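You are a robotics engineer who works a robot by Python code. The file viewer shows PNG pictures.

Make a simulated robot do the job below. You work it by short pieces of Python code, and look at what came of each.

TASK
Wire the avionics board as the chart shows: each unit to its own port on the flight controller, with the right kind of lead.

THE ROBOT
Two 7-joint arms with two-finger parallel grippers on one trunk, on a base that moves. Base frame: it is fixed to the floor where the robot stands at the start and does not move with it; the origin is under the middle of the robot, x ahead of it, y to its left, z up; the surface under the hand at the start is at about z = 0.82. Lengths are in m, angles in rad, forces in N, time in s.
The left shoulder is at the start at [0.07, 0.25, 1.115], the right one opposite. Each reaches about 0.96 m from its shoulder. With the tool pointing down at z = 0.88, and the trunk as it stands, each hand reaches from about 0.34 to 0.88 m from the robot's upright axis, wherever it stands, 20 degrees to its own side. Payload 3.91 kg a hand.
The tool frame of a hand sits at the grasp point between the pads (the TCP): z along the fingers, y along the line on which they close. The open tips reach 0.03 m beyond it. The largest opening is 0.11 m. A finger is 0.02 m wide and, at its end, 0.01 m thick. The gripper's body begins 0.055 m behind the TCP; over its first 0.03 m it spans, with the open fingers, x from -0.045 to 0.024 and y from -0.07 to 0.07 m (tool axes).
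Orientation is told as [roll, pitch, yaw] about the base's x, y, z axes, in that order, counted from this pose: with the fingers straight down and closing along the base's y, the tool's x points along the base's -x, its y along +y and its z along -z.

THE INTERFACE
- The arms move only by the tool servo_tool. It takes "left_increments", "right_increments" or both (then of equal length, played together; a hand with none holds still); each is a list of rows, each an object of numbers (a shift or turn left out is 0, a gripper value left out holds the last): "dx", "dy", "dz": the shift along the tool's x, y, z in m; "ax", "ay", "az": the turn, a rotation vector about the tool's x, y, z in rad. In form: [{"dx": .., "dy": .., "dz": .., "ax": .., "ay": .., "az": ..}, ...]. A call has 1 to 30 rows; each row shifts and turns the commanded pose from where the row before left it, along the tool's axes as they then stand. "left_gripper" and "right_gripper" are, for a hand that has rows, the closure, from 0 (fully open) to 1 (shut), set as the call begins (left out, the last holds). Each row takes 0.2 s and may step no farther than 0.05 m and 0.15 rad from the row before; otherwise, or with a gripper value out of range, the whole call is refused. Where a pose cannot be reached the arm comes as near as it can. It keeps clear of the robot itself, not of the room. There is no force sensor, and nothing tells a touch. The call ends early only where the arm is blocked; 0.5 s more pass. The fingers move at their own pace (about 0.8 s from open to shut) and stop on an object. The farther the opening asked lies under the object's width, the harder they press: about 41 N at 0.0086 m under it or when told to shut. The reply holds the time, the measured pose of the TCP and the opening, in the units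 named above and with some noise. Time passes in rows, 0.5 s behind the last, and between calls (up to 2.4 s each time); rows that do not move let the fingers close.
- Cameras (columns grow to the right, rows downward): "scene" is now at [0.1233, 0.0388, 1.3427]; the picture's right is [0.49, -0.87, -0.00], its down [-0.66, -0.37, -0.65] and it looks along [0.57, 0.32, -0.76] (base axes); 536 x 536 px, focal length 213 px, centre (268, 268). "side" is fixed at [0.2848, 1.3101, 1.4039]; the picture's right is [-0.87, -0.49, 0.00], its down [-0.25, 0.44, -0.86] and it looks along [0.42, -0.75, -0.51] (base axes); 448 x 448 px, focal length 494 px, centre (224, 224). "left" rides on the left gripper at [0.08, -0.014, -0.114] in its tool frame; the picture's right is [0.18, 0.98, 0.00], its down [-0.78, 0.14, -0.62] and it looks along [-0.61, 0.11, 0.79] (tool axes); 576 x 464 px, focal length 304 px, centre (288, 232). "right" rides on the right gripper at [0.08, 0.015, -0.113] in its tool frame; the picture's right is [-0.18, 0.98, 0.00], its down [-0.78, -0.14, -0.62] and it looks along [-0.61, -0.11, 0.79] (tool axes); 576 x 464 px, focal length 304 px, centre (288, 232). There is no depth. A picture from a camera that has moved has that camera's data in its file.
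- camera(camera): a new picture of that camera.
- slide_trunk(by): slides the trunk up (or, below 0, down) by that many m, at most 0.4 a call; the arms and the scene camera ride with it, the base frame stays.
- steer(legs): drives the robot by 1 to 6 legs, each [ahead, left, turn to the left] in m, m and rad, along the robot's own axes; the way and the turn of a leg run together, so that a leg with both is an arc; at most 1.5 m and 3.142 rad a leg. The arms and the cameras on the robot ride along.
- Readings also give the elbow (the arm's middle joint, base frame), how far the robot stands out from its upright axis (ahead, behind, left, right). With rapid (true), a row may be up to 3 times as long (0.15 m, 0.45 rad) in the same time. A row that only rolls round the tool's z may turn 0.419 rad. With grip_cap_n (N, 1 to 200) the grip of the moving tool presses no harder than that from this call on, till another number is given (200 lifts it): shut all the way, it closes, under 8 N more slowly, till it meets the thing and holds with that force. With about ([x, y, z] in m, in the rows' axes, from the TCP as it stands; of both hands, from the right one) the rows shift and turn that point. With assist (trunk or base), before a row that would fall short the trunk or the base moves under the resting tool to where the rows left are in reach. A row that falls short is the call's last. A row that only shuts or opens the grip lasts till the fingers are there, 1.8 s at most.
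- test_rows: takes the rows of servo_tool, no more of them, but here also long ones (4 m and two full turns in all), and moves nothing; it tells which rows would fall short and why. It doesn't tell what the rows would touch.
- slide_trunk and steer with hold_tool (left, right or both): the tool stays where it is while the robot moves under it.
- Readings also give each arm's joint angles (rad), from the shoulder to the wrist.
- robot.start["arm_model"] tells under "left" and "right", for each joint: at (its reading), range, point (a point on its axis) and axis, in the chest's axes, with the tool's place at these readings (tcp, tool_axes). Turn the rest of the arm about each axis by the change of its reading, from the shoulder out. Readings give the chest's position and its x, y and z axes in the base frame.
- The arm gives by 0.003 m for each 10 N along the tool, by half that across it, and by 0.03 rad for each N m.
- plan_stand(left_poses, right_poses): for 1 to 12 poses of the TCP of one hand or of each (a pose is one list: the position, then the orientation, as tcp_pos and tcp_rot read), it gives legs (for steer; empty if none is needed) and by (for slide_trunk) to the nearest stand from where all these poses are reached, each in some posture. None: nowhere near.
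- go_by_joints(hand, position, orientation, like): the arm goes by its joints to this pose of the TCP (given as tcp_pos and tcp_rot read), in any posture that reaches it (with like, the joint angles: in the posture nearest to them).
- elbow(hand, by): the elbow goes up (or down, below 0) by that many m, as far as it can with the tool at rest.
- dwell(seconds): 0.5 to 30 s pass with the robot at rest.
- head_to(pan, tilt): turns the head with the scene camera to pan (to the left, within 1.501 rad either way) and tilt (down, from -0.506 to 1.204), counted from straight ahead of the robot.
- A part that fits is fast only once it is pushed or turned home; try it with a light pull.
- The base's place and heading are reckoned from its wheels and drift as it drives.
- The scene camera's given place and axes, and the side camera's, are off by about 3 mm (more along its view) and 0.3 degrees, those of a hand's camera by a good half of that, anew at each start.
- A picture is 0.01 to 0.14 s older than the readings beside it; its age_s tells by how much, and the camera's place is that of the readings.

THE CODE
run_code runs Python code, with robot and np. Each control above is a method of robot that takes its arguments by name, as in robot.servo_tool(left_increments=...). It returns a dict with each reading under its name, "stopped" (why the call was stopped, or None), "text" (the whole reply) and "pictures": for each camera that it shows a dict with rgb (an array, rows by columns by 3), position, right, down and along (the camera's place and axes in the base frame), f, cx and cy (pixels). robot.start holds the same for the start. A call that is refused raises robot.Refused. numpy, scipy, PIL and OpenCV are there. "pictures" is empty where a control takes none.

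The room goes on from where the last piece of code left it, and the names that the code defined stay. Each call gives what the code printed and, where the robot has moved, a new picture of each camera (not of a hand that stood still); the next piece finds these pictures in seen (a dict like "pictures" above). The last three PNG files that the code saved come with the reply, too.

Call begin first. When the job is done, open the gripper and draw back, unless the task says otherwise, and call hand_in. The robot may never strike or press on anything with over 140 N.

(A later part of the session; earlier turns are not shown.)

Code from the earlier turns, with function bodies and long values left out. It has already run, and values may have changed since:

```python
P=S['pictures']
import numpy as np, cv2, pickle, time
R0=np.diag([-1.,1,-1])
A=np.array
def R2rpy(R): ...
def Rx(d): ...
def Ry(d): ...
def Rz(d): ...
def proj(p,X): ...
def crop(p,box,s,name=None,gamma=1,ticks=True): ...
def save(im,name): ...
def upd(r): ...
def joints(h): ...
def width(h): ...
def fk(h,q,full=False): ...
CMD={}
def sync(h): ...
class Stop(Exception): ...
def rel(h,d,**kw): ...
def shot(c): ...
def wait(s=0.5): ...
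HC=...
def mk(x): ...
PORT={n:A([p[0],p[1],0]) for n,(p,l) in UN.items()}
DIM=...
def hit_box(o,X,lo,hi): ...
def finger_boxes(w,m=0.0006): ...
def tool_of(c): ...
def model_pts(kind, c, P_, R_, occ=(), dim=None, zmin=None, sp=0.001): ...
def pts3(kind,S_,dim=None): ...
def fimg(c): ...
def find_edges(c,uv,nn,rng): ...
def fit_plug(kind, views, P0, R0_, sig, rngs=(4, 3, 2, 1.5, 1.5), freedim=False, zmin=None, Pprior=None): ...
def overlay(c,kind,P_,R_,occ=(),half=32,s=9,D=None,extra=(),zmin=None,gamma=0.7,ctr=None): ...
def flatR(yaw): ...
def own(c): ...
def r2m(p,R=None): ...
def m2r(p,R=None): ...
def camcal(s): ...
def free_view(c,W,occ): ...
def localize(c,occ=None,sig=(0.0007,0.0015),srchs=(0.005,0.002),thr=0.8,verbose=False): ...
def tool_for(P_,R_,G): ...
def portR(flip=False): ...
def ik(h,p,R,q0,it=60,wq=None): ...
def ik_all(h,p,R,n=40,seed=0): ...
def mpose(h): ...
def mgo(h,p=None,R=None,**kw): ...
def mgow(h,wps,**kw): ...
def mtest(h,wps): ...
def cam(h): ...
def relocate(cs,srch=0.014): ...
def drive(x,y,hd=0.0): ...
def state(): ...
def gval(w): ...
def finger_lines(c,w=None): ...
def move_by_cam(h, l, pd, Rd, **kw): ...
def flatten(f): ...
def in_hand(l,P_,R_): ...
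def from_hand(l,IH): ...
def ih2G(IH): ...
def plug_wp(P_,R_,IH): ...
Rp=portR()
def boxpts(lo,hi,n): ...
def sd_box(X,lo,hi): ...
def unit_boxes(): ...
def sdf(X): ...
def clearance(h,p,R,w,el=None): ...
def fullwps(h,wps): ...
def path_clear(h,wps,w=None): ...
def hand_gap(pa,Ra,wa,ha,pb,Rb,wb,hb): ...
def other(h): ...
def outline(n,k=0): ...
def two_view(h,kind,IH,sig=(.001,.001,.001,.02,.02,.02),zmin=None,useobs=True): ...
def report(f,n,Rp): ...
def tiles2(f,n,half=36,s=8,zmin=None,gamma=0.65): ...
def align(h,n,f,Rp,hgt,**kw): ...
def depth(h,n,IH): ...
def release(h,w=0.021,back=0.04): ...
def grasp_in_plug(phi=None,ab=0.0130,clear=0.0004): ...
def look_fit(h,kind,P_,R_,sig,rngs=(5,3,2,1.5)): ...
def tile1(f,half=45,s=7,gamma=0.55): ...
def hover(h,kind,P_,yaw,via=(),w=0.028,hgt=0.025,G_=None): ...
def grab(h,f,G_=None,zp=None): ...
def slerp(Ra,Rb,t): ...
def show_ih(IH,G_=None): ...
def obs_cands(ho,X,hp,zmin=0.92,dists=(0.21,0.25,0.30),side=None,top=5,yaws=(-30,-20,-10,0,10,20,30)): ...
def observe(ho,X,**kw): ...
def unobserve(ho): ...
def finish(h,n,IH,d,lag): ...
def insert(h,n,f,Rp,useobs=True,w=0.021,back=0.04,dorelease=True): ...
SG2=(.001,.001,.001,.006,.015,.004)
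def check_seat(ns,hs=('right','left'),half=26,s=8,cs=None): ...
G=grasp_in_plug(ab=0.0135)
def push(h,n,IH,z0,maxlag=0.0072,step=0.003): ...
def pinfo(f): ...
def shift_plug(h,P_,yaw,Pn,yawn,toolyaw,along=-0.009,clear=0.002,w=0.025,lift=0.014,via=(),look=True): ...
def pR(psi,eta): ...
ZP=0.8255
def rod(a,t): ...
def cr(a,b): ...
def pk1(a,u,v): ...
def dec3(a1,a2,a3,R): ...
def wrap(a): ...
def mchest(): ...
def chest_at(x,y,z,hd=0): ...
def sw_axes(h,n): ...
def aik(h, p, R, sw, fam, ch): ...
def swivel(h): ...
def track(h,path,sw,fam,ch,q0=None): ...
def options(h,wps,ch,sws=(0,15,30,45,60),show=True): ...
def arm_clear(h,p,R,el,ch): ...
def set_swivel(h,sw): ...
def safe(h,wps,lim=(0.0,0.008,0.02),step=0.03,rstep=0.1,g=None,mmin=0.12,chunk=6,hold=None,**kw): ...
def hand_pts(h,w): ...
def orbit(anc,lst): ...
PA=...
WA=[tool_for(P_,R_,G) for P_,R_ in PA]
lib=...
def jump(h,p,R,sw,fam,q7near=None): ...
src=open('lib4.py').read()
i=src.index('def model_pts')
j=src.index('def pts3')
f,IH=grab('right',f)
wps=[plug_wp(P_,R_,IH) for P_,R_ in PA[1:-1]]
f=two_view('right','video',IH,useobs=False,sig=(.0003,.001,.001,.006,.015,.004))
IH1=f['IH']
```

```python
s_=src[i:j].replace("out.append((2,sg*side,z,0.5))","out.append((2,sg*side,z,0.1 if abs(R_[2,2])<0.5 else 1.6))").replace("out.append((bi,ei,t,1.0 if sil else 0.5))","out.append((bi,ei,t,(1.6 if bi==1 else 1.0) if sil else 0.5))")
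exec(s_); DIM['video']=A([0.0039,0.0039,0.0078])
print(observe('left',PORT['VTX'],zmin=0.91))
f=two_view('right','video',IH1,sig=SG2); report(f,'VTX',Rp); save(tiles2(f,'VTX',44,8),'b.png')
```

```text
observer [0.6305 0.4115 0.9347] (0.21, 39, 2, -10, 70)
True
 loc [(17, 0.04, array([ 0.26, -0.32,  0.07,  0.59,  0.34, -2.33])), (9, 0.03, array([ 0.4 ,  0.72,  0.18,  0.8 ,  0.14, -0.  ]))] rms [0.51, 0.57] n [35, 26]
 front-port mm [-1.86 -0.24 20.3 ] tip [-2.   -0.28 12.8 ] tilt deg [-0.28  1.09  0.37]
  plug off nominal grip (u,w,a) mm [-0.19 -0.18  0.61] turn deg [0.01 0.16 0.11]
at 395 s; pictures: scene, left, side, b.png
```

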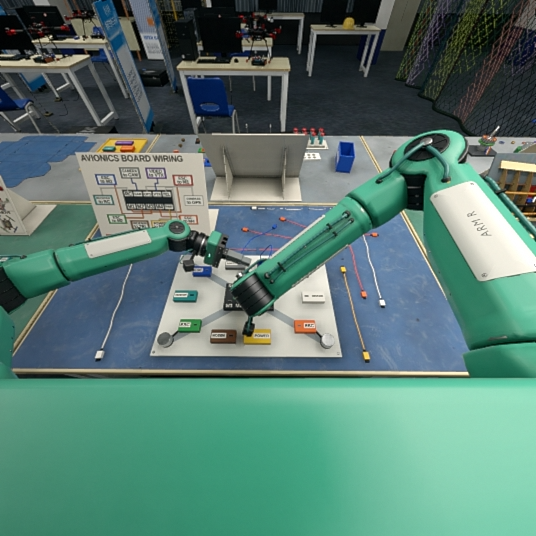

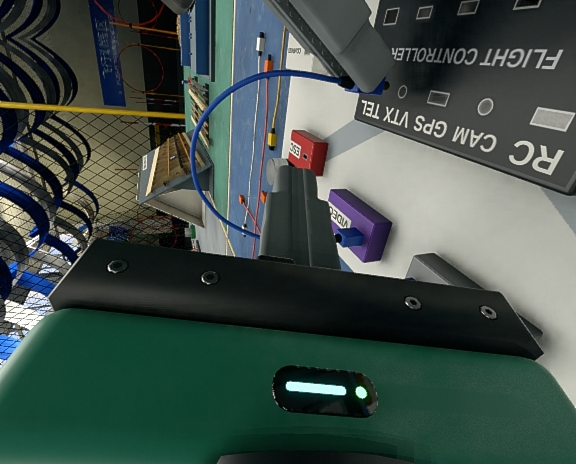

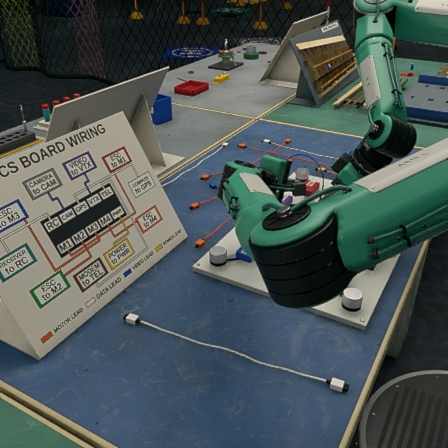

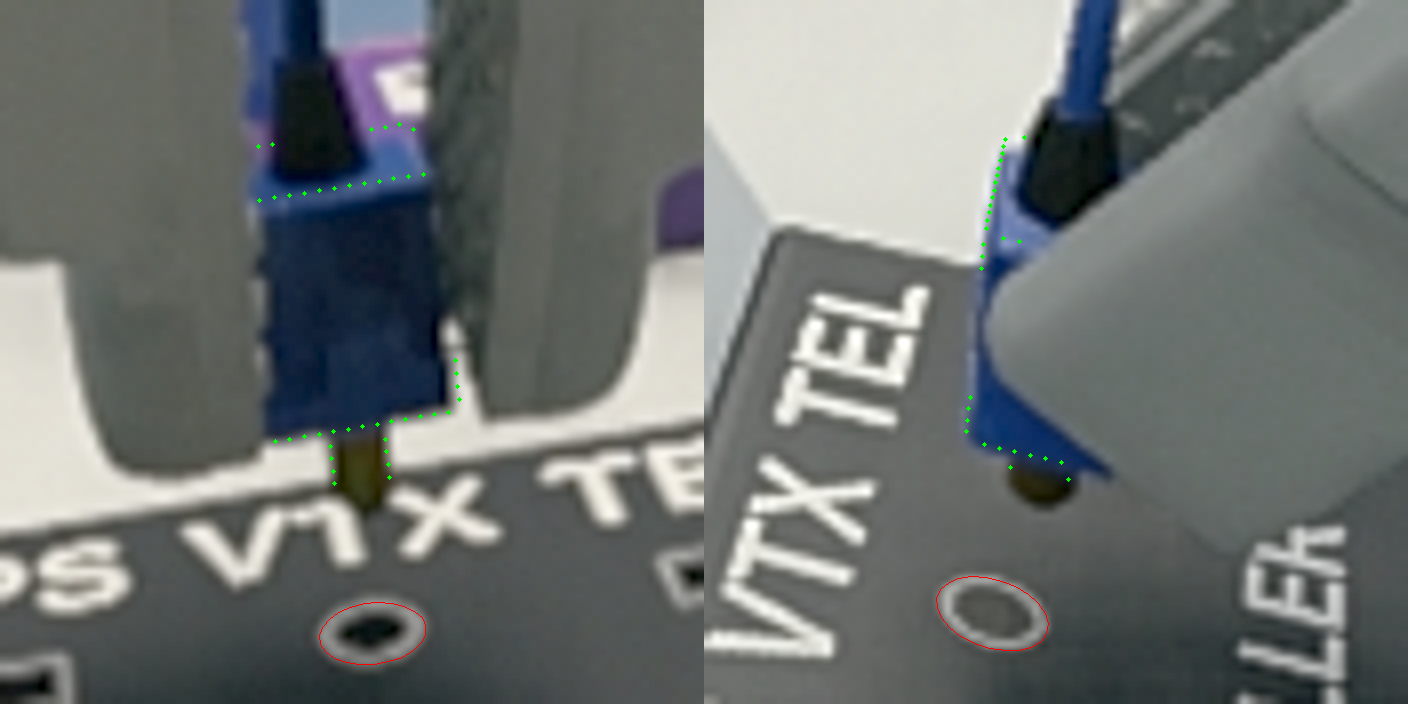

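```python
ok,f2=insert('right','VTX',f,Rp); print(ok)
if ok: wait(); save(np.vstack(check_seat(['VTX'],half=28,s=9)),'b.png')
```

```text
loc [(15, 0.05, array([ 0.1 ,  0.71,  0.95, -0.01,  1.13, -0.61])), (10, 0.03, array([ 0.52,  0.79,  0.07,  0.01,  0.66, -0.06]))] rms [0.62, 0.47] n [56, 21]
 front-port mm [-0.18  0.21  8.86] tip [-0.15  0.23  1.36] tilt deg [ 0.17 -0.24 -0.01]
  plug off nominal grip (u,w,a) mm [0.09 0.11 0.95] turn deg [0.03 0.15 0.14]
    (5.9, [-0.22, 0.29, 6.88], 15)
    (2.9, [-0.23, 0.29, 5.47], 15)
    (-0.1, [-0.27, 0.25, 1.77], 14)
    (-3.1, [-0.25, 0.25, 0.2], 13)
    (-4.6, [-0.27, 0.24, 0.18], 13)
    (-6.1, [-0.25, 0.23, 0.12], 13)
    (-7.6, [-0.3, 0.18, 0.09], 13)
 loc [(13, 0.05, array([ 0.02,  0.26,  0.08,  0.48,  0.75, -0.97])), (10, 0.03, array([-0.28,  0.08, -0.14, -0.11,  1.37, -0.4 ]))] rms [0.5, 0.44] n [19, 13]
 front-port mm [-0.3   0.26 -0.15] tip [-0.11  0.27 -7.65] tilt deg [ 0.12 -1.42 -0.16]
  plug off nominal grip (u,w,a) mm [0.1  0.18 1.19] turn deg [0.04 0.03 0.18]
 after light pull [-0.23  0.17  0.14]
True
[(19, 0.04), (12, 0.03)]
VTX [-0.2   0.17 -0.61] [0.5, 0.47] [56, 56]
at 410 s; pictures: scene, right, side, a.png, b.png
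```

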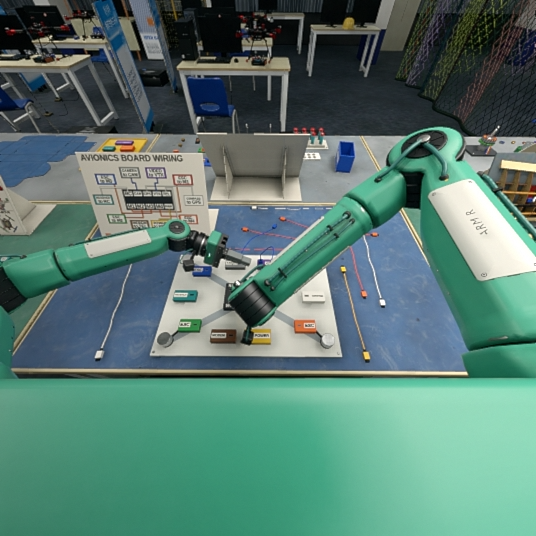

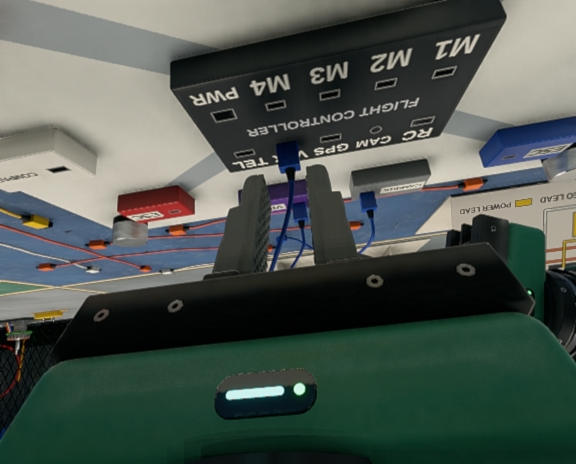

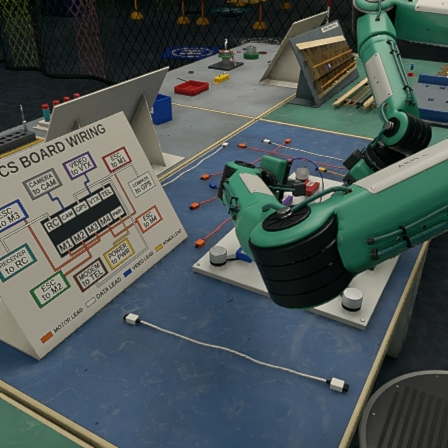

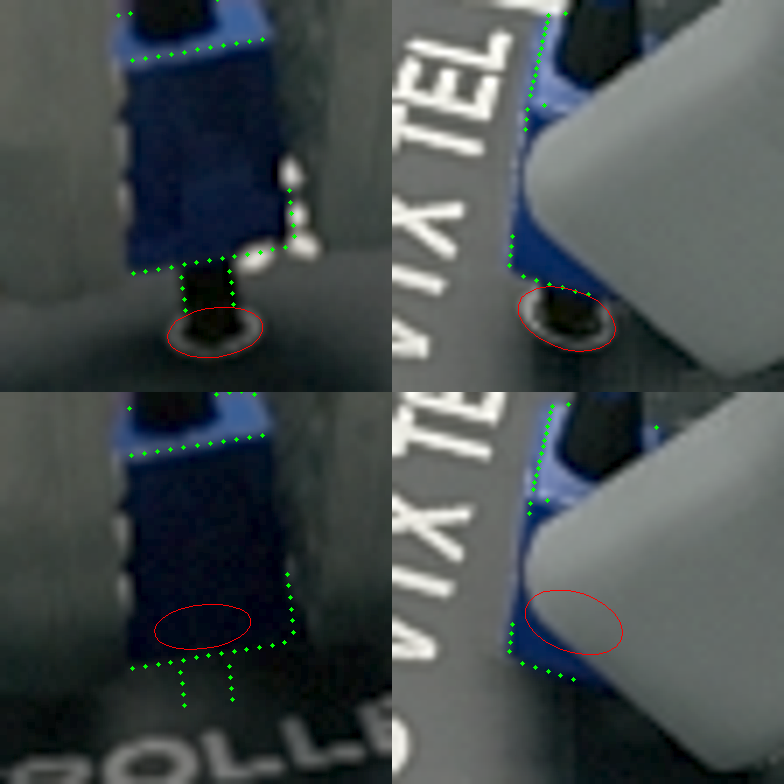

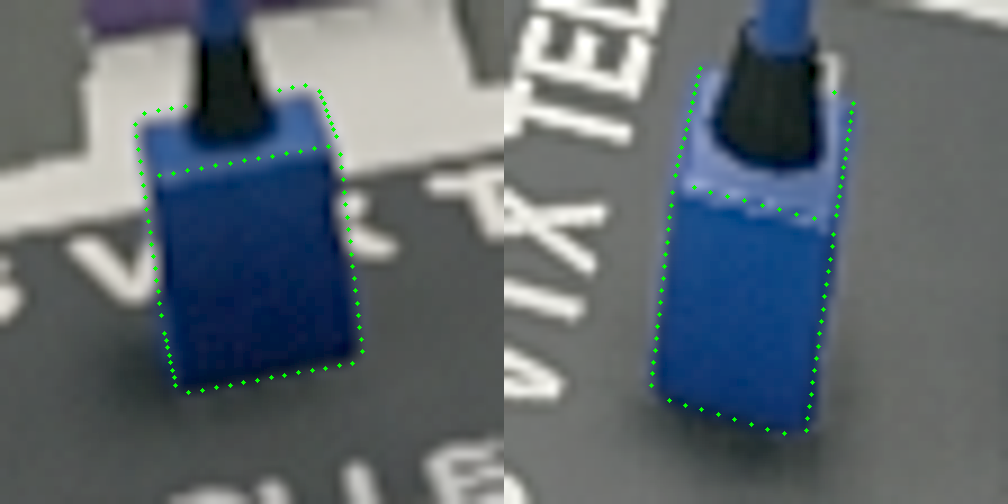

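```python
p,R=r2m(*CMD['left']); safe('left',[(p-R[:,2]*0.06+[0,0,0.03],R),([0.56,0.62,1.08],Rx(-30)@R0),([0.52,0.68,1.12],R0)])
PB=[(A([0.897,0.296,ZP]),flatR(-30))]+[(A(p),pR(a,b)) for p,a,b in [([0.885,0.305,0.87],-30,8),([0.81,0.35,0.94],-45,25),([0.72,0.375,0.985],-85,50),([0.63,0.395,0.975],-135,72),([0.585,0.412,0.92],-175,88)]]+[(PORT['CAM']+[0,0,0.02],Rp),(PORT['CAM'],Rp)]
WB=[tool_for(P_,R_,G) for P_,R_ in PB]; o=options('right',WB,mchest())
p,R=r2m(*CMD['right'])
safe('right',[(p-R[:,2]*0.06+[0,0,0.04],R),([0.58,0.27,1.08],Rz(30)@Ry(-15)@R0),([0.76,0.27,1.08],Rz(100)@Ry(25)@R0)])
f=hover('right','video',PB[0][0],-30,hgt=0.02); save(tile1(f,60,7),'a.png'); state()
```

```text
right margin 0.38 j2 fam -1 sw 15 |q6|min 1.12 elbow z 1.122 [ 1.35 -0.02 -1.99  1.04  0.59 -1.35 -1.15] [ 1.53 -0.02 -2.04  1.95  0.8  -1.47  2.17]
   right margin 0.30 j6 fam -1 sw 0 |q6|min 1.34 elbow z 1.081 [ 1.23  0.02 -1.76  1.04  0.38 -1.41 -1.27] [ 1.33  0.06 -1.88  1.95  0.67 -1.63  2.01]
   right margin 0.28 j2 fam -1 sw 30 |q6|min 0.90 elbow z 1.160 [ 1.45 -0.08 -2.21  1.04  0.78 -1.26 -1.05] [ 1.7  -0.12 -2.18  1.95  0.91 -1.31  2.32]
 loc (0, 0, array([0., 0., 0.])) P [0.8962 0.2974 0.8253] yaw -27.0 pitch -0.0 roll -1.6 [0.61] [72]
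left [0.5202 0.679  1.122 ] [0. 0. 0.] w 0.0002 q [ 1.847  1.325 -1.555  2.262  1.803 -1.749  0.958] el [0.2912 0.9622 1.2444]
right [0.8687 0.3109 0.8655] [ -0.  55. 150.] w 0.0278 q [ 1.499 -0.045 -2.18   1.119  0.782 -1.306 -1.045] el [0.5762 0.1135 1.1763]
base [0.1075, 0.327, -0.002] chest z 1.2137 clock 428.3
at 428 s; pictures: scene, right, left, side, a.png
```

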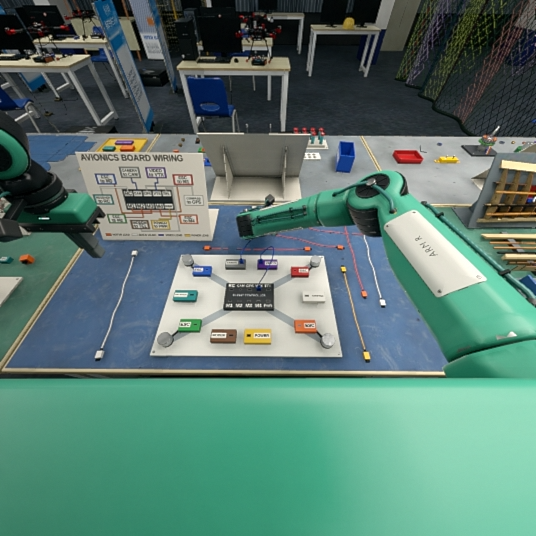

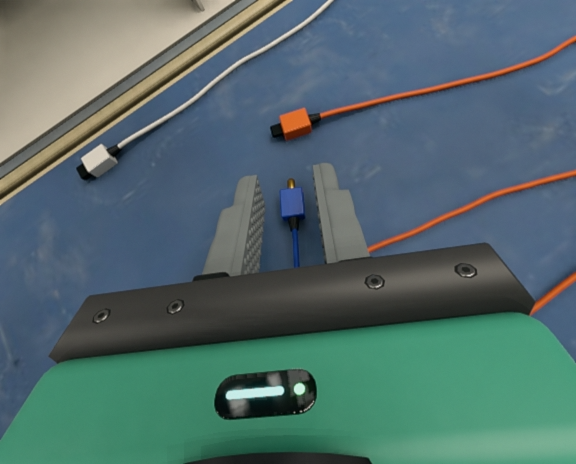

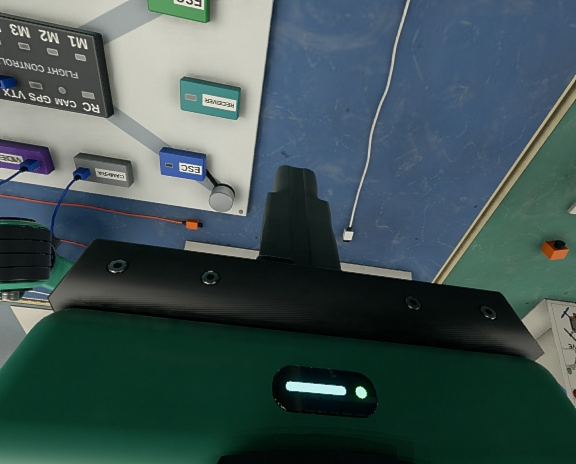

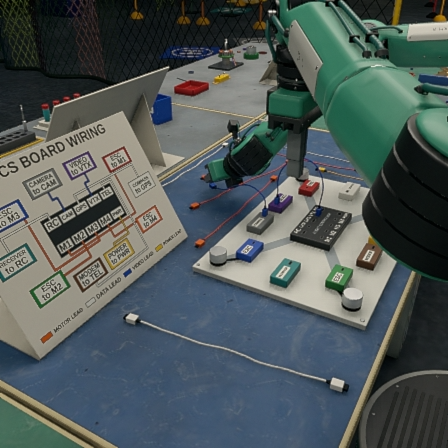

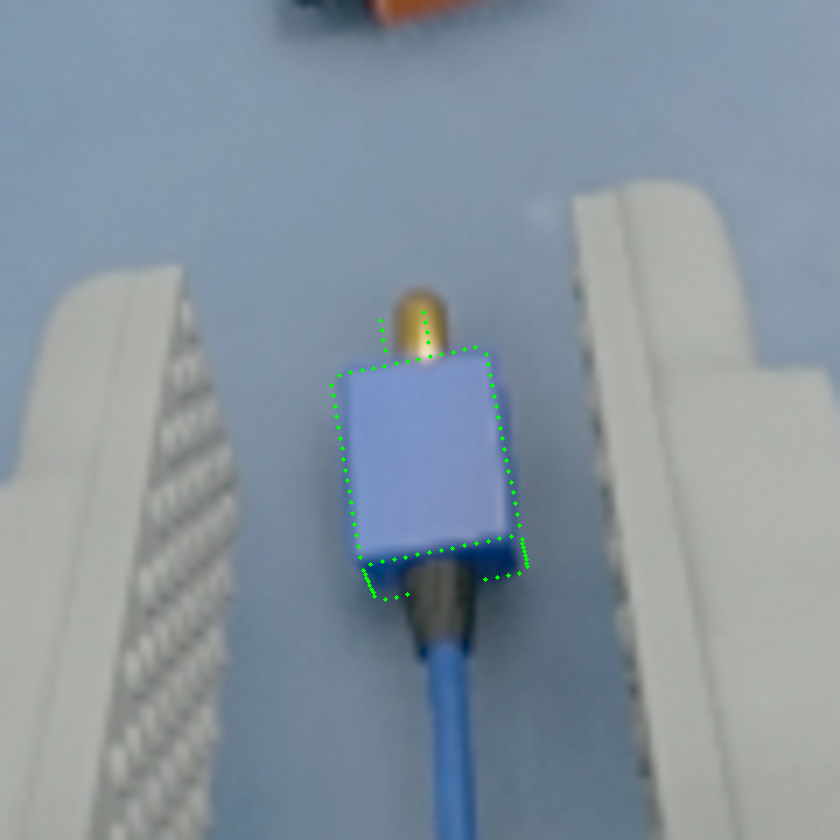

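```python
f['R']=flatR(-31)
f,IH=grab('right',f)
safe('right',[plug_wp(P_,R_,IH) for P_,R_ in PB[1:-1]],step=0.015,rstep=0.08); wait(); state()
f=two_view('right','video',IH,useobs=False,sig=(.0003,.001,.001,.006,.015,.004)); report(f,'CAM',Rp); IH1=f['IH']; save(tiles2(f,'CAM',44,8),'b.png')
crop(shot('side'),(180,120,380,290),5,'c.png',0.7)
```

```text
loc (0, 0, array([0., 0., 0.])) P [0.8967 0.2969 0.8254] yaw -29.1 pitch 0.0 roll -0.6 [0.6] [80]
 at grasp off mm [-0.07 -0.32 -0.39]
 width 0.0127
 loc (0, 0, array([0., 0., 0.])) P [0.8963 0.2968 0.8255] yaw -30.1 pitch -0.2 roll -0.1 [0.46] [28]
  plug off nominal grip (u,w,a) mm [ 0.28 -0.04 -0.57] turn deg [ 0.01 -0.34 -0.  ]
left [0.5202 0.679  1.122 ] [0. 0. 0.] w 0.0002 q [ 1.787  1.326 -1.511  2.267  1.784 -1.745  0.958] el [0.2912 0.9606 1.2487]
right [0.5567 0.4168 0.9022] [  0. -35.  -1.] w 0.0126 q [ 1.695 -0.091 -2.124  1.974  0.92  -1.361  2.286] el [0.5743 0.1287 1.2584]
base [0.1075, 0.327, -0.002] chest z 1.2215 clock 447.5
 loc [(19, 0.04, array([-0.08, -0.24, -0.09, -0.11,  0.14, -1.38]))] rms [0.51] n [52]
 front-port mm [-0.18  1.7  20.11] tip [-0.22  1.69 12.61] tilt deg [-0.12  0.26 -0.24]
  plug off nominal grip (u,w,a) mm [ 0.24  0.33 -1.22] turn deg [ 0.14 -0.04 -0.  ]
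at 448 s; pictures: scene, right, side, a.png, b.png, c.png
```

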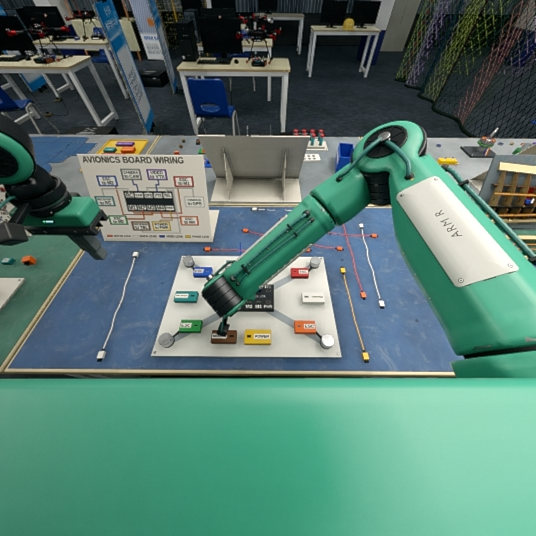

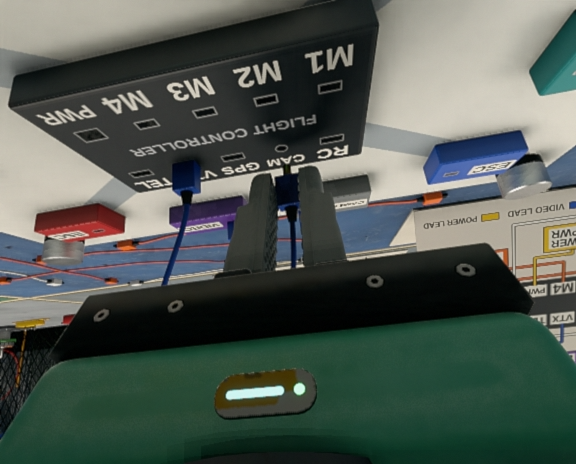

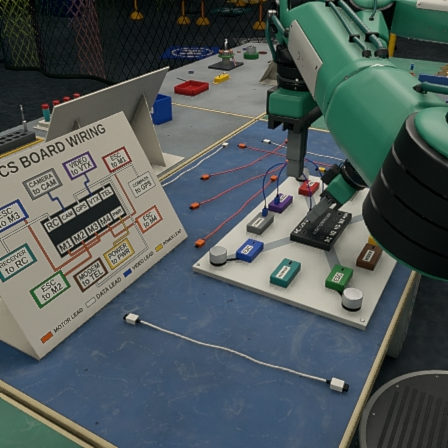

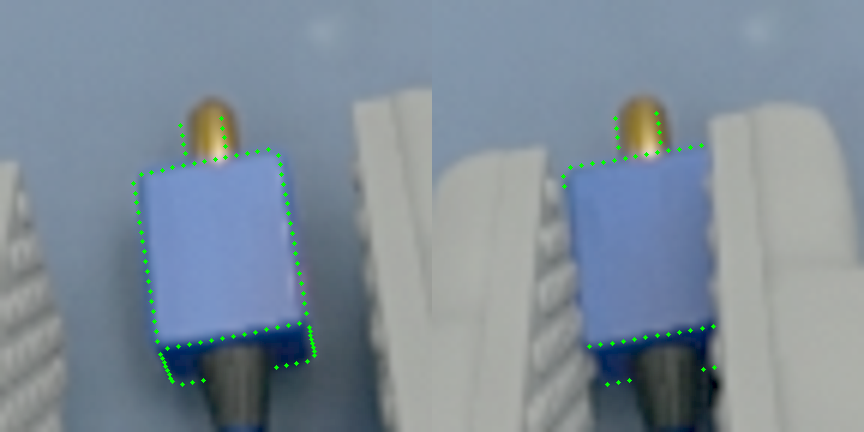

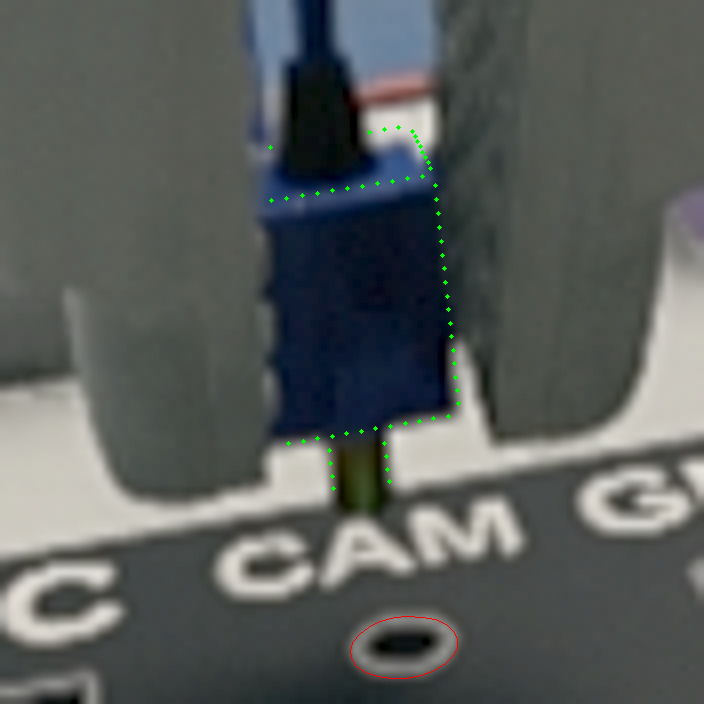

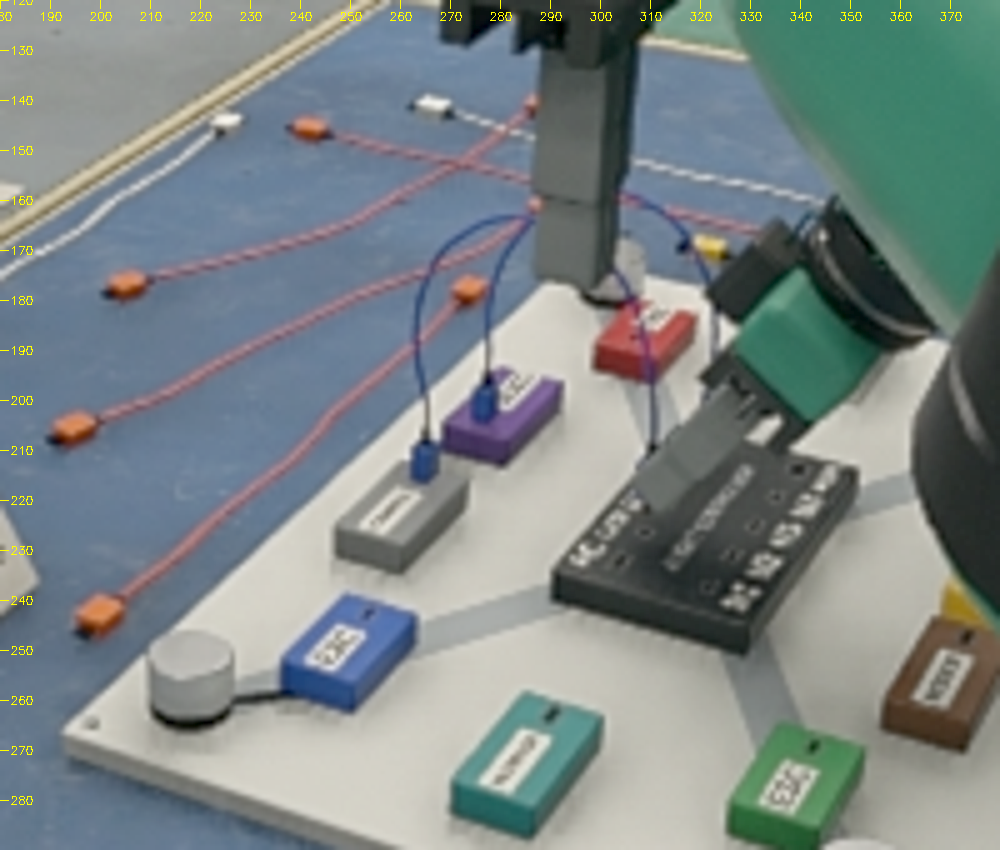

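```python
lib=r'''
def push(h,n,IH,z0,maxlag=0.0068,step=0.003):
    tot=0; log=[]; lag=0; d=A([0,0,z0])
    for k in range(16):
        dz=step if d[2]>0.0015 else 0.0015
        dz=min(dz,maxlag+0.0008-lag)
        if d[2]>0.0068: dz=min(dz,0.0052-lag)
        rel(h,[0,0,-dz],step=0.0015); wait(); tot+=dz; d,l=depth(h,n,IH); lag=d[2]-(z0-tot); log.append((round(float(z0-tot)*1000,1),np.round(d*1000,2).tolist(),l['loc'][0]))
        if lag>maxlag or (d[2]>0.0068 and lag>0.0044): break
    for x in log: print('   ',x)
    return d,lag
'''
exec(lib); open('lib16.py','w').write(lib)
ok,f2=insert('right','CAM',f,Rp,useobs=False); print(ok)
if ok: wait(); save(np.hstack(check_seat(['CAM','VTX'],hs=('right',),half=28,s=9)),'b.png')
```

```text
loc [(16, 0.07, array([ 0.46, -0.43,  1.21,  0.29,  2.06, -0.6 ]))] rms [0.56] n [35]
 front-port mm [-0.02 -0.04  8.92] tip [-0.01 -0.02  1.42] tilt deg [ 0.2  -0.16  0.2 ]
  plug off nominal grip (u,w,a) mm [ 0.25  0.22 -1.24] turn deg [ 0.17 -0.03  0.  ]
    (5.9, [-0.1, -0.12, 7.05], 16)
    (2.9, [-0.14, -0.08, 5.62], 16)
    (-0.1, [-0.13, -0.03, 2.57], 15)
    (-3.1, [-0.09, -0.03, 0.56], 15)
    (-4.6, [-0.11, -0.02, 0.54], 14)
    (-6.1, [-0.1, -0.02, 0.52], 15)
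    (-7.1, [-0.09, 0.06, 0.47], 14)
 loc [(14, 0.07, array([-0.4 ,  0.01, -0.2 ,  0.61,  1.17, -0.48]))] rms [0.6] n [20]
 front-port mm [-0.11  0.22 -0.29] tip [ 0.05  0.24 -7.78] tilt deg [ 0.17 -1.21  0.28]
  plug off nominal grip (u,w,a) mm [ 0.29  0.38 -0.48] turn deg [ 0.18 -0.05  0.  ]
 after light pull [-0.02  0.03  0.51]
True
[(16, 0.03)]
CAM [ 0.02 -0.09 -0.68] [0.48] [55]
VTX [ 0.1   0.14 -0.81] [0.4] [72]
at 462 s; pictures: scene, right, side, a.png, b.png
```

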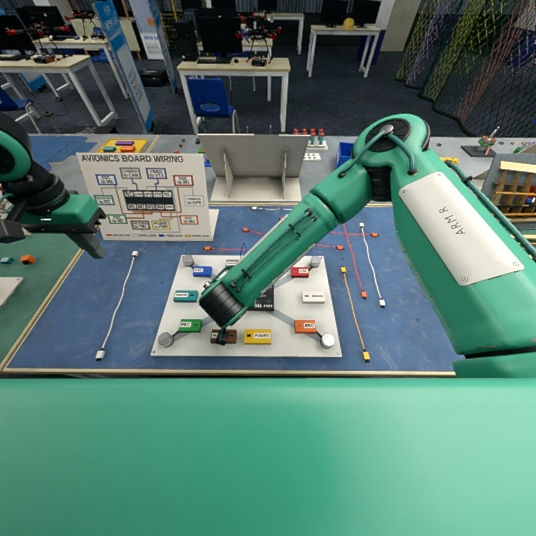

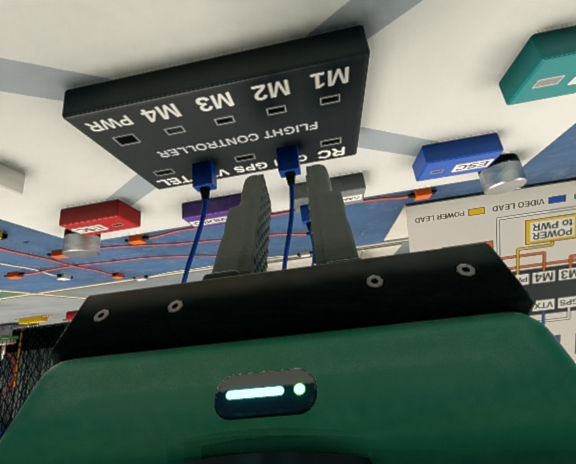

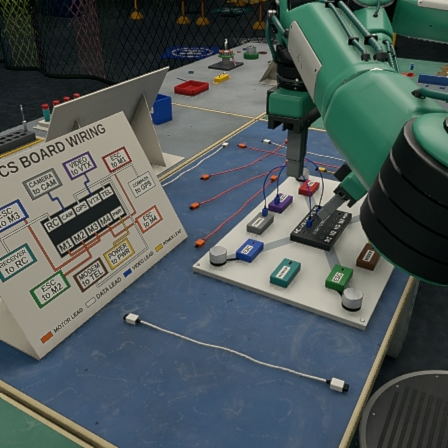

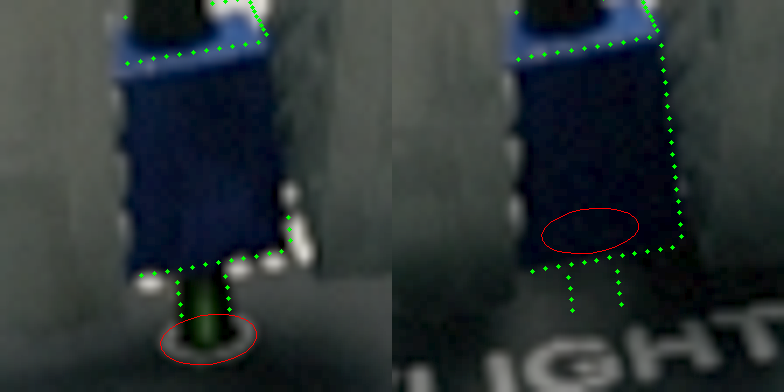

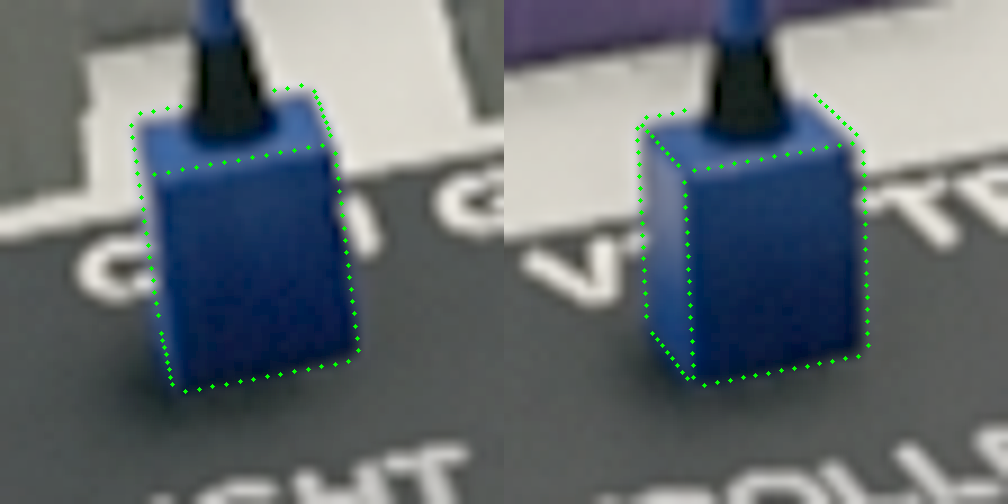

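```python
p,R=r2m(*CMD['right'])
safe('right',[(p-R[:,2]*0.06+[0,0,0.04],R),([0.56,0.30,1.10],Ry(-15)@R0)])
def plan(lst): return [(A(p,float),pR(a,b)) for p,a,b in lst]
PP=plan([([0.768,0.567,ZP],90,0),([0.765,0.56,0.87],90,5),([0.745,0.555,0.92],105,40),([0.70,0.555,0.92],145,72),([0.66,0.54,0.89],175,88)])+[(PORT['blue']+[0,0,0.02],Rp),(PORT['blue'],Rp)]
WP=[tool_for(P_,R_,G) for P_,R_ in PP]
for b in [(0.11,0.33),(0.11,0.42),(0.16,0.42)]:
    print(b); o=options('right',WP,chest_at(*b,1.215))
for p,R in WP: print(p,clearance('right',p,R,0.028),p-R[:,2]*0.19,p+R@HC['right'][0])
state()
```

```text
(0.11, 0.33)
   right margin 0.04 j2 fam 1 sw 0 |q6|min 0.60 elbow z 1.079 [ 1.23 -0.01 -1.74  0.9  -0.78  0.6  -1.25] [ 1.33 -0.19 -1.81  1.47 -2.39  1.48 -1.32]
   right margin 0.04 j2 fam -1 sw 0 |q6|min 0.60 elbow z 1.079 [ 1.23 -0.01 -1.74  0.9   2.36 -0.6   1.9 ] [ 1.33 -0.19 -1.81  1.47  0.75 -1.48  1.82]
   right margin 0.02 j2 fam 1 sw 15 |q6|min 0.53 elbow z 1.115 [ 1.33 -0.04 -1.97  0.9  -0.39  0.53 -1.43] [ 1.5  -0.25 -1.98  1.47 -2.22  1.35 -1.2 ]
(0.11, 0.42)
   right margin 0.30 j2 fam 1 sw 0 |q6|min 0.61 elbow z 1.079 [ 1.22  0.21 -1.7   1.1  -0.83  0.61 -1.26] [ 1.34  0.03 -1.82  1.72 -2.44  1.51 -1.3 ]
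   right margin 0.30 j2 fam -1 sw 0 |q6|min 0.62 elbow z 1.079 [ 1.22  0.21 -1.7   1.1   2.32 -0.62  1.89] [ 1.34  0.03 -1.82  1.72  0.7  -1.51  1.84]
   right margin 0.27 j2 fam 1 sw 15 |q6|min 0.53 elbow z 1.123 [ 1.35  0.17 -1.95  1.1  -0.43  0.53 -1.47] [ 1.52 -0.03 -2.    1.72 -2.3   1.36 -1.15]
(0.16, 0.42)
   right margin 0.31 j2 fam 1 sw 0 |q6|min 0.51 elbow z 1.078 [ 1.21  0.28 -1.73  1.31 -0.98  0.51 -1.09] [ 1.34  0.01 -1.85  1.83 -2.45  1.59 -1.19]
   right margin 0.31 j2 fam -1 sw 0 |q6|min 0.51 elbow z 1.078 [ 1.21  0.28 -1.73  1.31  2.16 -0.51  2.06] [ 1.34  0.01 -1.85  1.83  0.7  -1.59  1.95]
   right margin 0.28 j2 fam 1 sw 15 |q6|min 0.39 elbow z 1.130 [ 1.37  0.24 -1.98  1.31 -0.52  0.39 -1.37] [ 1.52 -0.06 -2.01  1.83 -2.31  1.44 -1.04]
[0.768  0.5347 0.8464] {'finger': (0.0003, 'table'), 'body': (0.0054, 'CAMERA'), 'arm': (0.0586, 'plug CAMERA')} [0.768  0.379  0.9554] [0.783  0.4879 0.9766]
[0.765  0.5296 0.8936] {'finger': (0.0346, 'chart'), 'body': (0.0403, 'chart'), 'arm': (0.0739, 'chart')} [0.765  0.3841 1.0158] [0.78   0.4943 1.0274]
[0.7479 0.544  0.9568] {'finger': (0.0632, 'can'), 'body': (0.0753, 'chart'), 'arm': (0.1331, 'chart')} [0.7607 0.4965 1.1403] [0.75   0.5941 1.0866]
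[0.6919 0.5607 0.9572] {'finger': (0.0636, 'can'), 'body': (0.1408, 'can'), 'arm': (0.1788, 'can')} [0.6464 0.5925 1.1389] [0.6109 0.6357 1.0419]
[0.6403 0.5417 0.923 ] {'finger': (0.0367, 'can'), 'body': (0.0922, 'can'), 'arm': (0.1299, 'can')} [0.5372 0.5507 1.0824] [0.5136 0.5679 0.9744]
[0.6315 0.5338 0.903 ] {'finger': (0.0217, 'blue'), 'body': (0.067, 'can'), 'arm': (0.1074, 'can')} [0.5225 0.5346 1.0587] [0.5014 0.5498 0.9498]
[0.6315 0.5338 0.883 ] {'finger': (0.0017, 'blue'), 'body': (0.0531, 'can'), 'arm': (0.0946, 'can')} [0.5225 0.5346 1.0387] [0.5014 0.5498 0.9298]
left [0.5192 0.6778 1.1234] [0. 0. 0.] w 0.0002 q [ 1.773  1.326 -1.491  2.264  1.785 -1.754  0.956] el [0.2922 0.9634 1.2437]
right [0.5577 0.3012 1.1014] [  0. -15.  -0.] w 0.0207 q [ 1.946  0.415 -1.738  2.161  1.585 -1.407  1.742] el [ 0.5284 -0.0639  1.3516]
base [0.1075, 0.327, -0.002] chest z 1.2175 clock 464.6
at 465 s; pictures: scene, right, side
```

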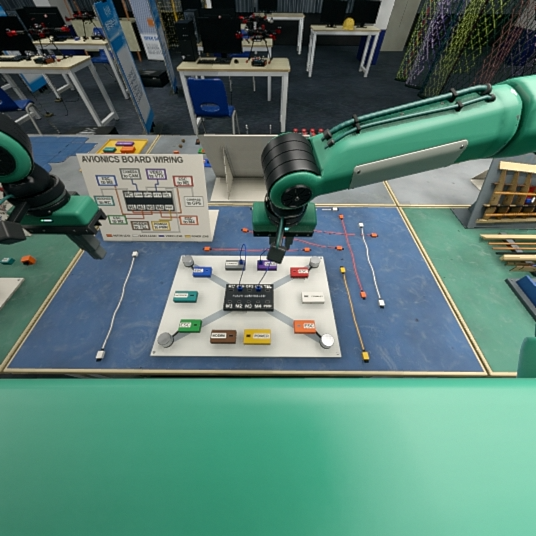

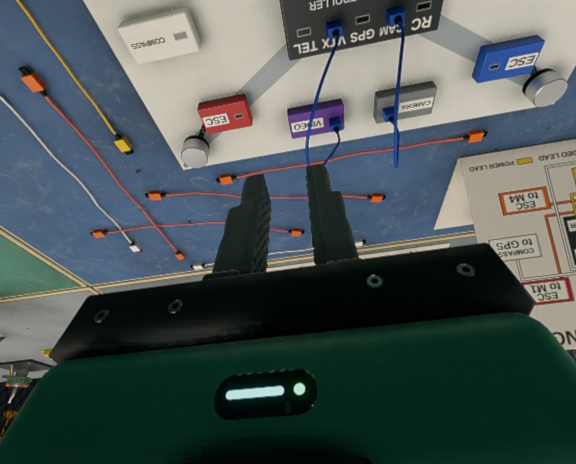

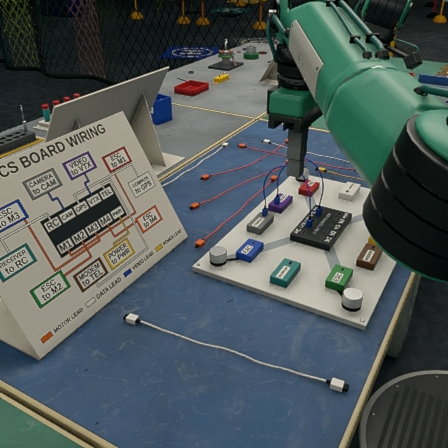

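```python
upd(robot.head_to(pan=1.4,tilt=0.3)); s=shot('scene'); crop(s,(0,0,536,536),1.6,'c.png',0.7); print(proj(s,P['side']['position']))
upd(robot.head_to(pan=0.0,tilt=0.95))
safe('right',[([0.56,0.22,1.10],Ry(5)@R0)],g=0)
safe('left',[([0.52,0.55,1.10],Ry(5)@R0)],g=0)
drive(0.13,0.42); wait(1); relocate([cam('left'),cam('right')])
safe('left',[([0.52,0.76,1.12],R0)],g=1)
jump('right',[0.70,0.25,1.17],Rz(-45)@Ry(15)@R0,15,1)
f=hover('right','motor',PP[0][0],90,via=[([0.77,0.48,1.06],Rz(-85)@Ry(45)@R0)],hgt=0.02); save(tile1(f,60,7),'a.png'); state()
```

```text
[256.5024 224.3875]
None [0.1292, 0.4281, -0.0]
(13, 0.02, array([ 2.39, -1.66,  0.53,  1.04,  1.6 , -0.79]), ['FC', 'RECEIVER', 'blue'])
(21, 0.03, array([ 0.46, -0.42,  0.29,  1.07,  0.01, -2.4 ]), ['COMPASS', 'FC', 'RECEIVER', 'VIDEO', 'blue', 'red'])
WOFF {'d': array([ 0.0009, -0.0007,  0.0006]), 'yaw': np.float64(-0.03194844766545558)}
 jump [ 1.88  0.63 -1.72  2.09  1.9  -1.49  1.42] -> [ 2.05  0.69 -1.89  1.65 -0.95  1.51 -1.47] {'finger': (0.1717, 'chart'), 'body': (0.2297, 'chart'), 'arm': (0.2699, 'chart')} 0.246
  None [ 2.016  0.703 -1.838  1.667 -0.977  1.536 -1.442] 13
 loc (2, 0.05, array([-1.04, -0.12,  0.6 ,  0.14,  1.06,  0.55])) P [0.769  0.5663 0.8257] yaw 89.9 pitch -0.0 roll 1.9 [0.36] [99]
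left [0.5201 0.759  1.1221] [0. 0. 0.] w 0.0002 q [ 1.751  1.328 -1.445  2.342  1.81  -1.758  1.038] el [0.3158 1.0579 1.2402]
right [0.7705 0.5344 0.8665] [ -0.  55. -90.] w 0.0279 q [ 1.265  0.278 -1.731  1.262 -0.885  0.553 -1.147] el [0.5734 0.0856 1.0988]
base [0.1292, 0.428, -0.0] chest z 1.2166 clock 489.4
at 489 s; pictures: scene, right, left, side, c.png, a.png
```

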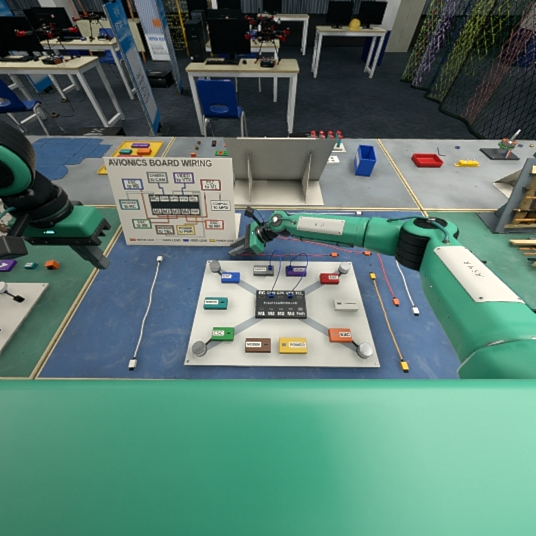

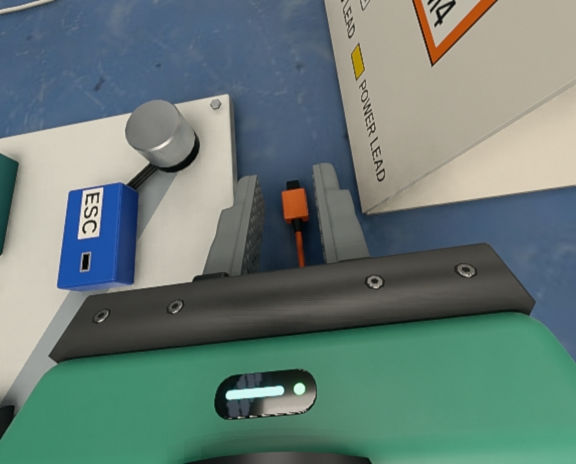

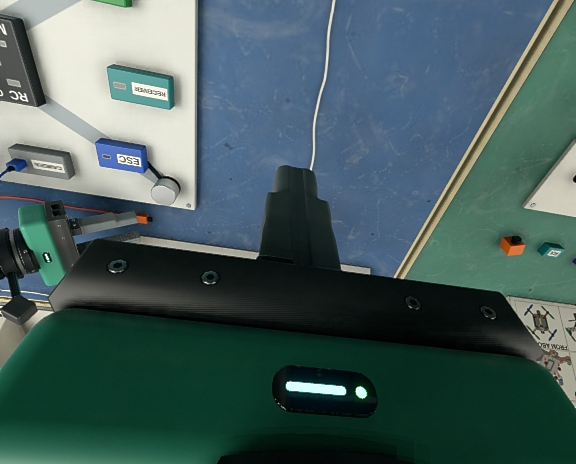

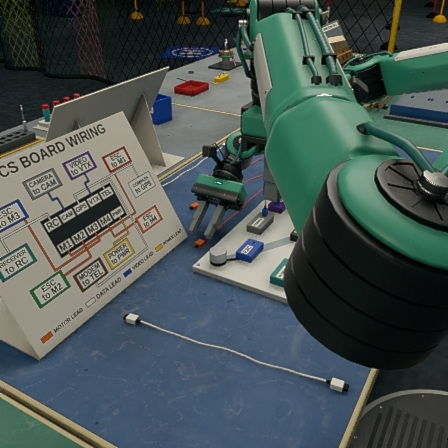

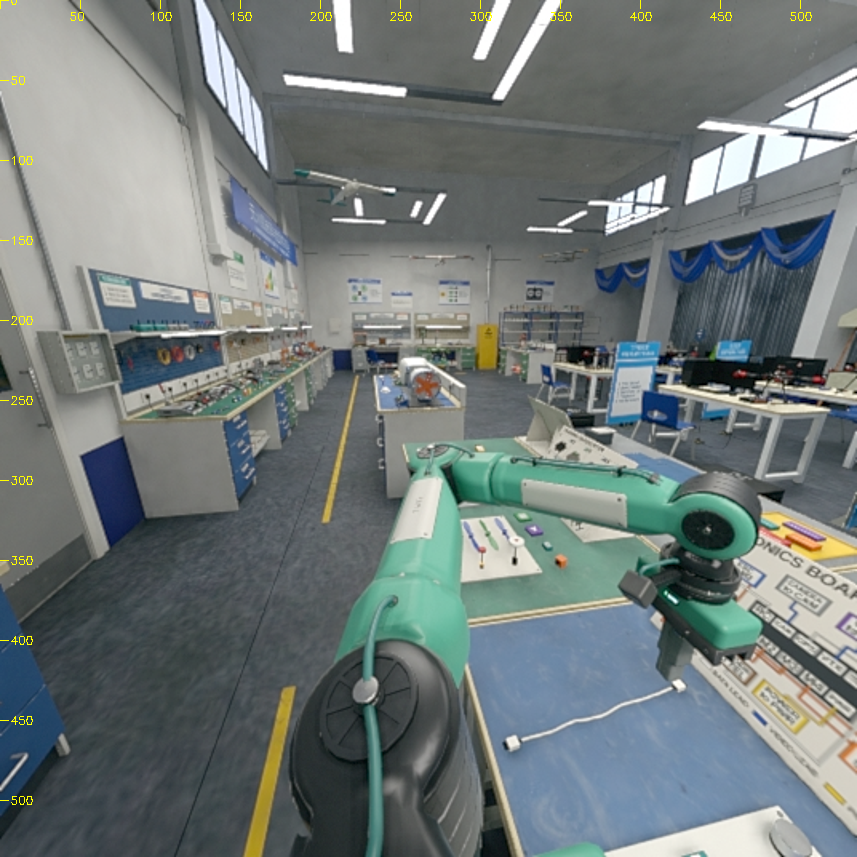

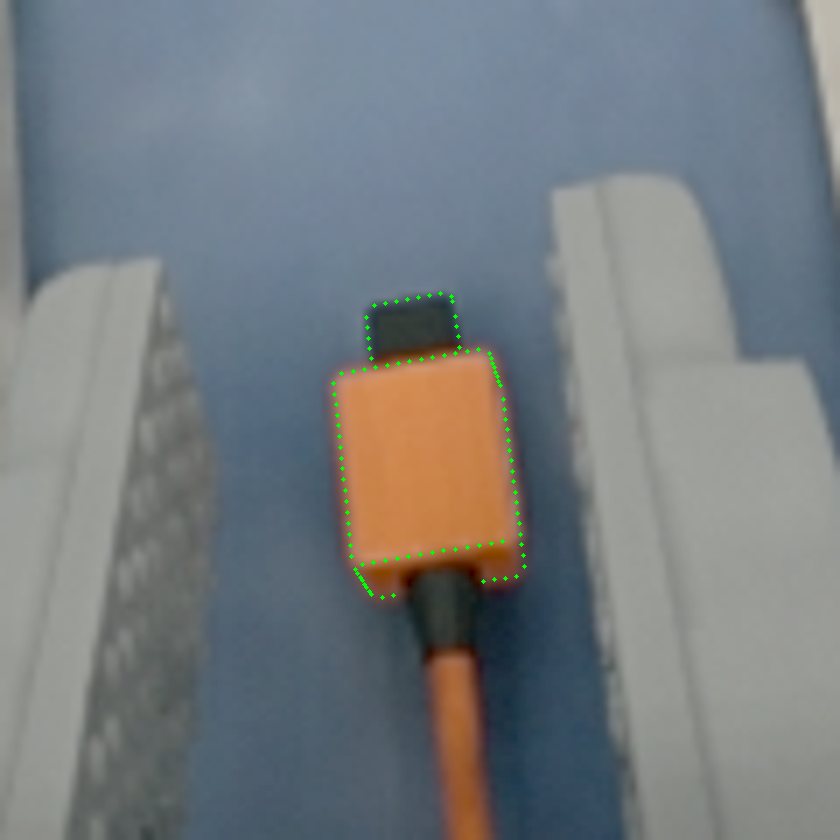

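```python
G=grasp_in_plug(ab=0.014)
lib=r'''
def carry(h,IH,PP,n,kind,sidebox=(180,120,400,300),**kw):
    safe(h,[plug_wp(P_,R_,IH) for P_,R_ in PP],step=0.015,rstep=0.08,**kw); wait(); state()
    f=two_view(h,kind,IH,useobs=False,sig=(.0003,.001,.001,.006,.015,.004)); report(f,n,portR()); save(tiles2(f,n,44,8),'b.png')
    return f
def done(h,n,f,also=(),**kw):
    ok,f2=insert(h,n,f,portR(),**dict(dict(useobs=False),**kw)); print(ok)
    if ok: wait(); save(np.hstack(check_seat([n]+list(also),hs=(h,),half=28,s=8)),'b.png')
    return ok,f2
'''
exec(lib); open('lib17.py','w').write(lib)
f,IH=grab('right',f)
f=carry('right',IH,PP[1:-1],'blue','motor')
```

```text
loc (2, 0.05, array([-0.15, -0.41, -0.38, -0.3 , -0.14,  0.48])) P [0.7691 0.5662 0.8256] yaw 89.7 pitch 0.1 roll 0.7 [0.35] [99]
 at grasp off mm [ 0.28  0.59 -0.29]
 width 0.0126
 loc (2, 0.05, array([-0.91, -0.77,  0.26, -0.23,  0.68,  0.97])) P [0.7692 0.5662 0.8255] yaw 90.3 pitch 0.3 roll 0.1 [0.36] [55]
  plug off nominal grip (u,w,a) mm [ 0.39  0.22 -0.68] turn deg [ 0.5   0.15 -0.09]
left [0.5202 0.759  1.1221] [0. 0. 0.] w 0.0002 q [ 1.751  1.325 -1.447  2.34   1.81  -1.758  1.042] el [0.3176 1.0552 1.2426]
right [0.632  0.5342 0.9024] [  1. -35.  -1.] w 0.0126 q [ 1.796 -0.152 -2.199  1.824 -2.126  1.168 -0.902] el [0.5879 0.2535 1.2934]
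base [0.1292, 0.428, -0.0] chest z 1.2176 clock 504.1
 loc [(5, 0.05, array([-0.16, -0.21, -0.33,  0.43,  0.45, -0.42]))] rms [0.67] n [59]
 front-port mm [-0.31  1.53 20.26] tip [-0.35  1.57 12.76] tilt deg [ 0.29  0.27 -0.22]
  plug off nominal grip (u,w,a) mm [ 0.3   0.25 -1.06] turn deg [ 0.49  0.06 -0.03]
at 504 s; pictures: scene, right, side, a.png, b.png
```

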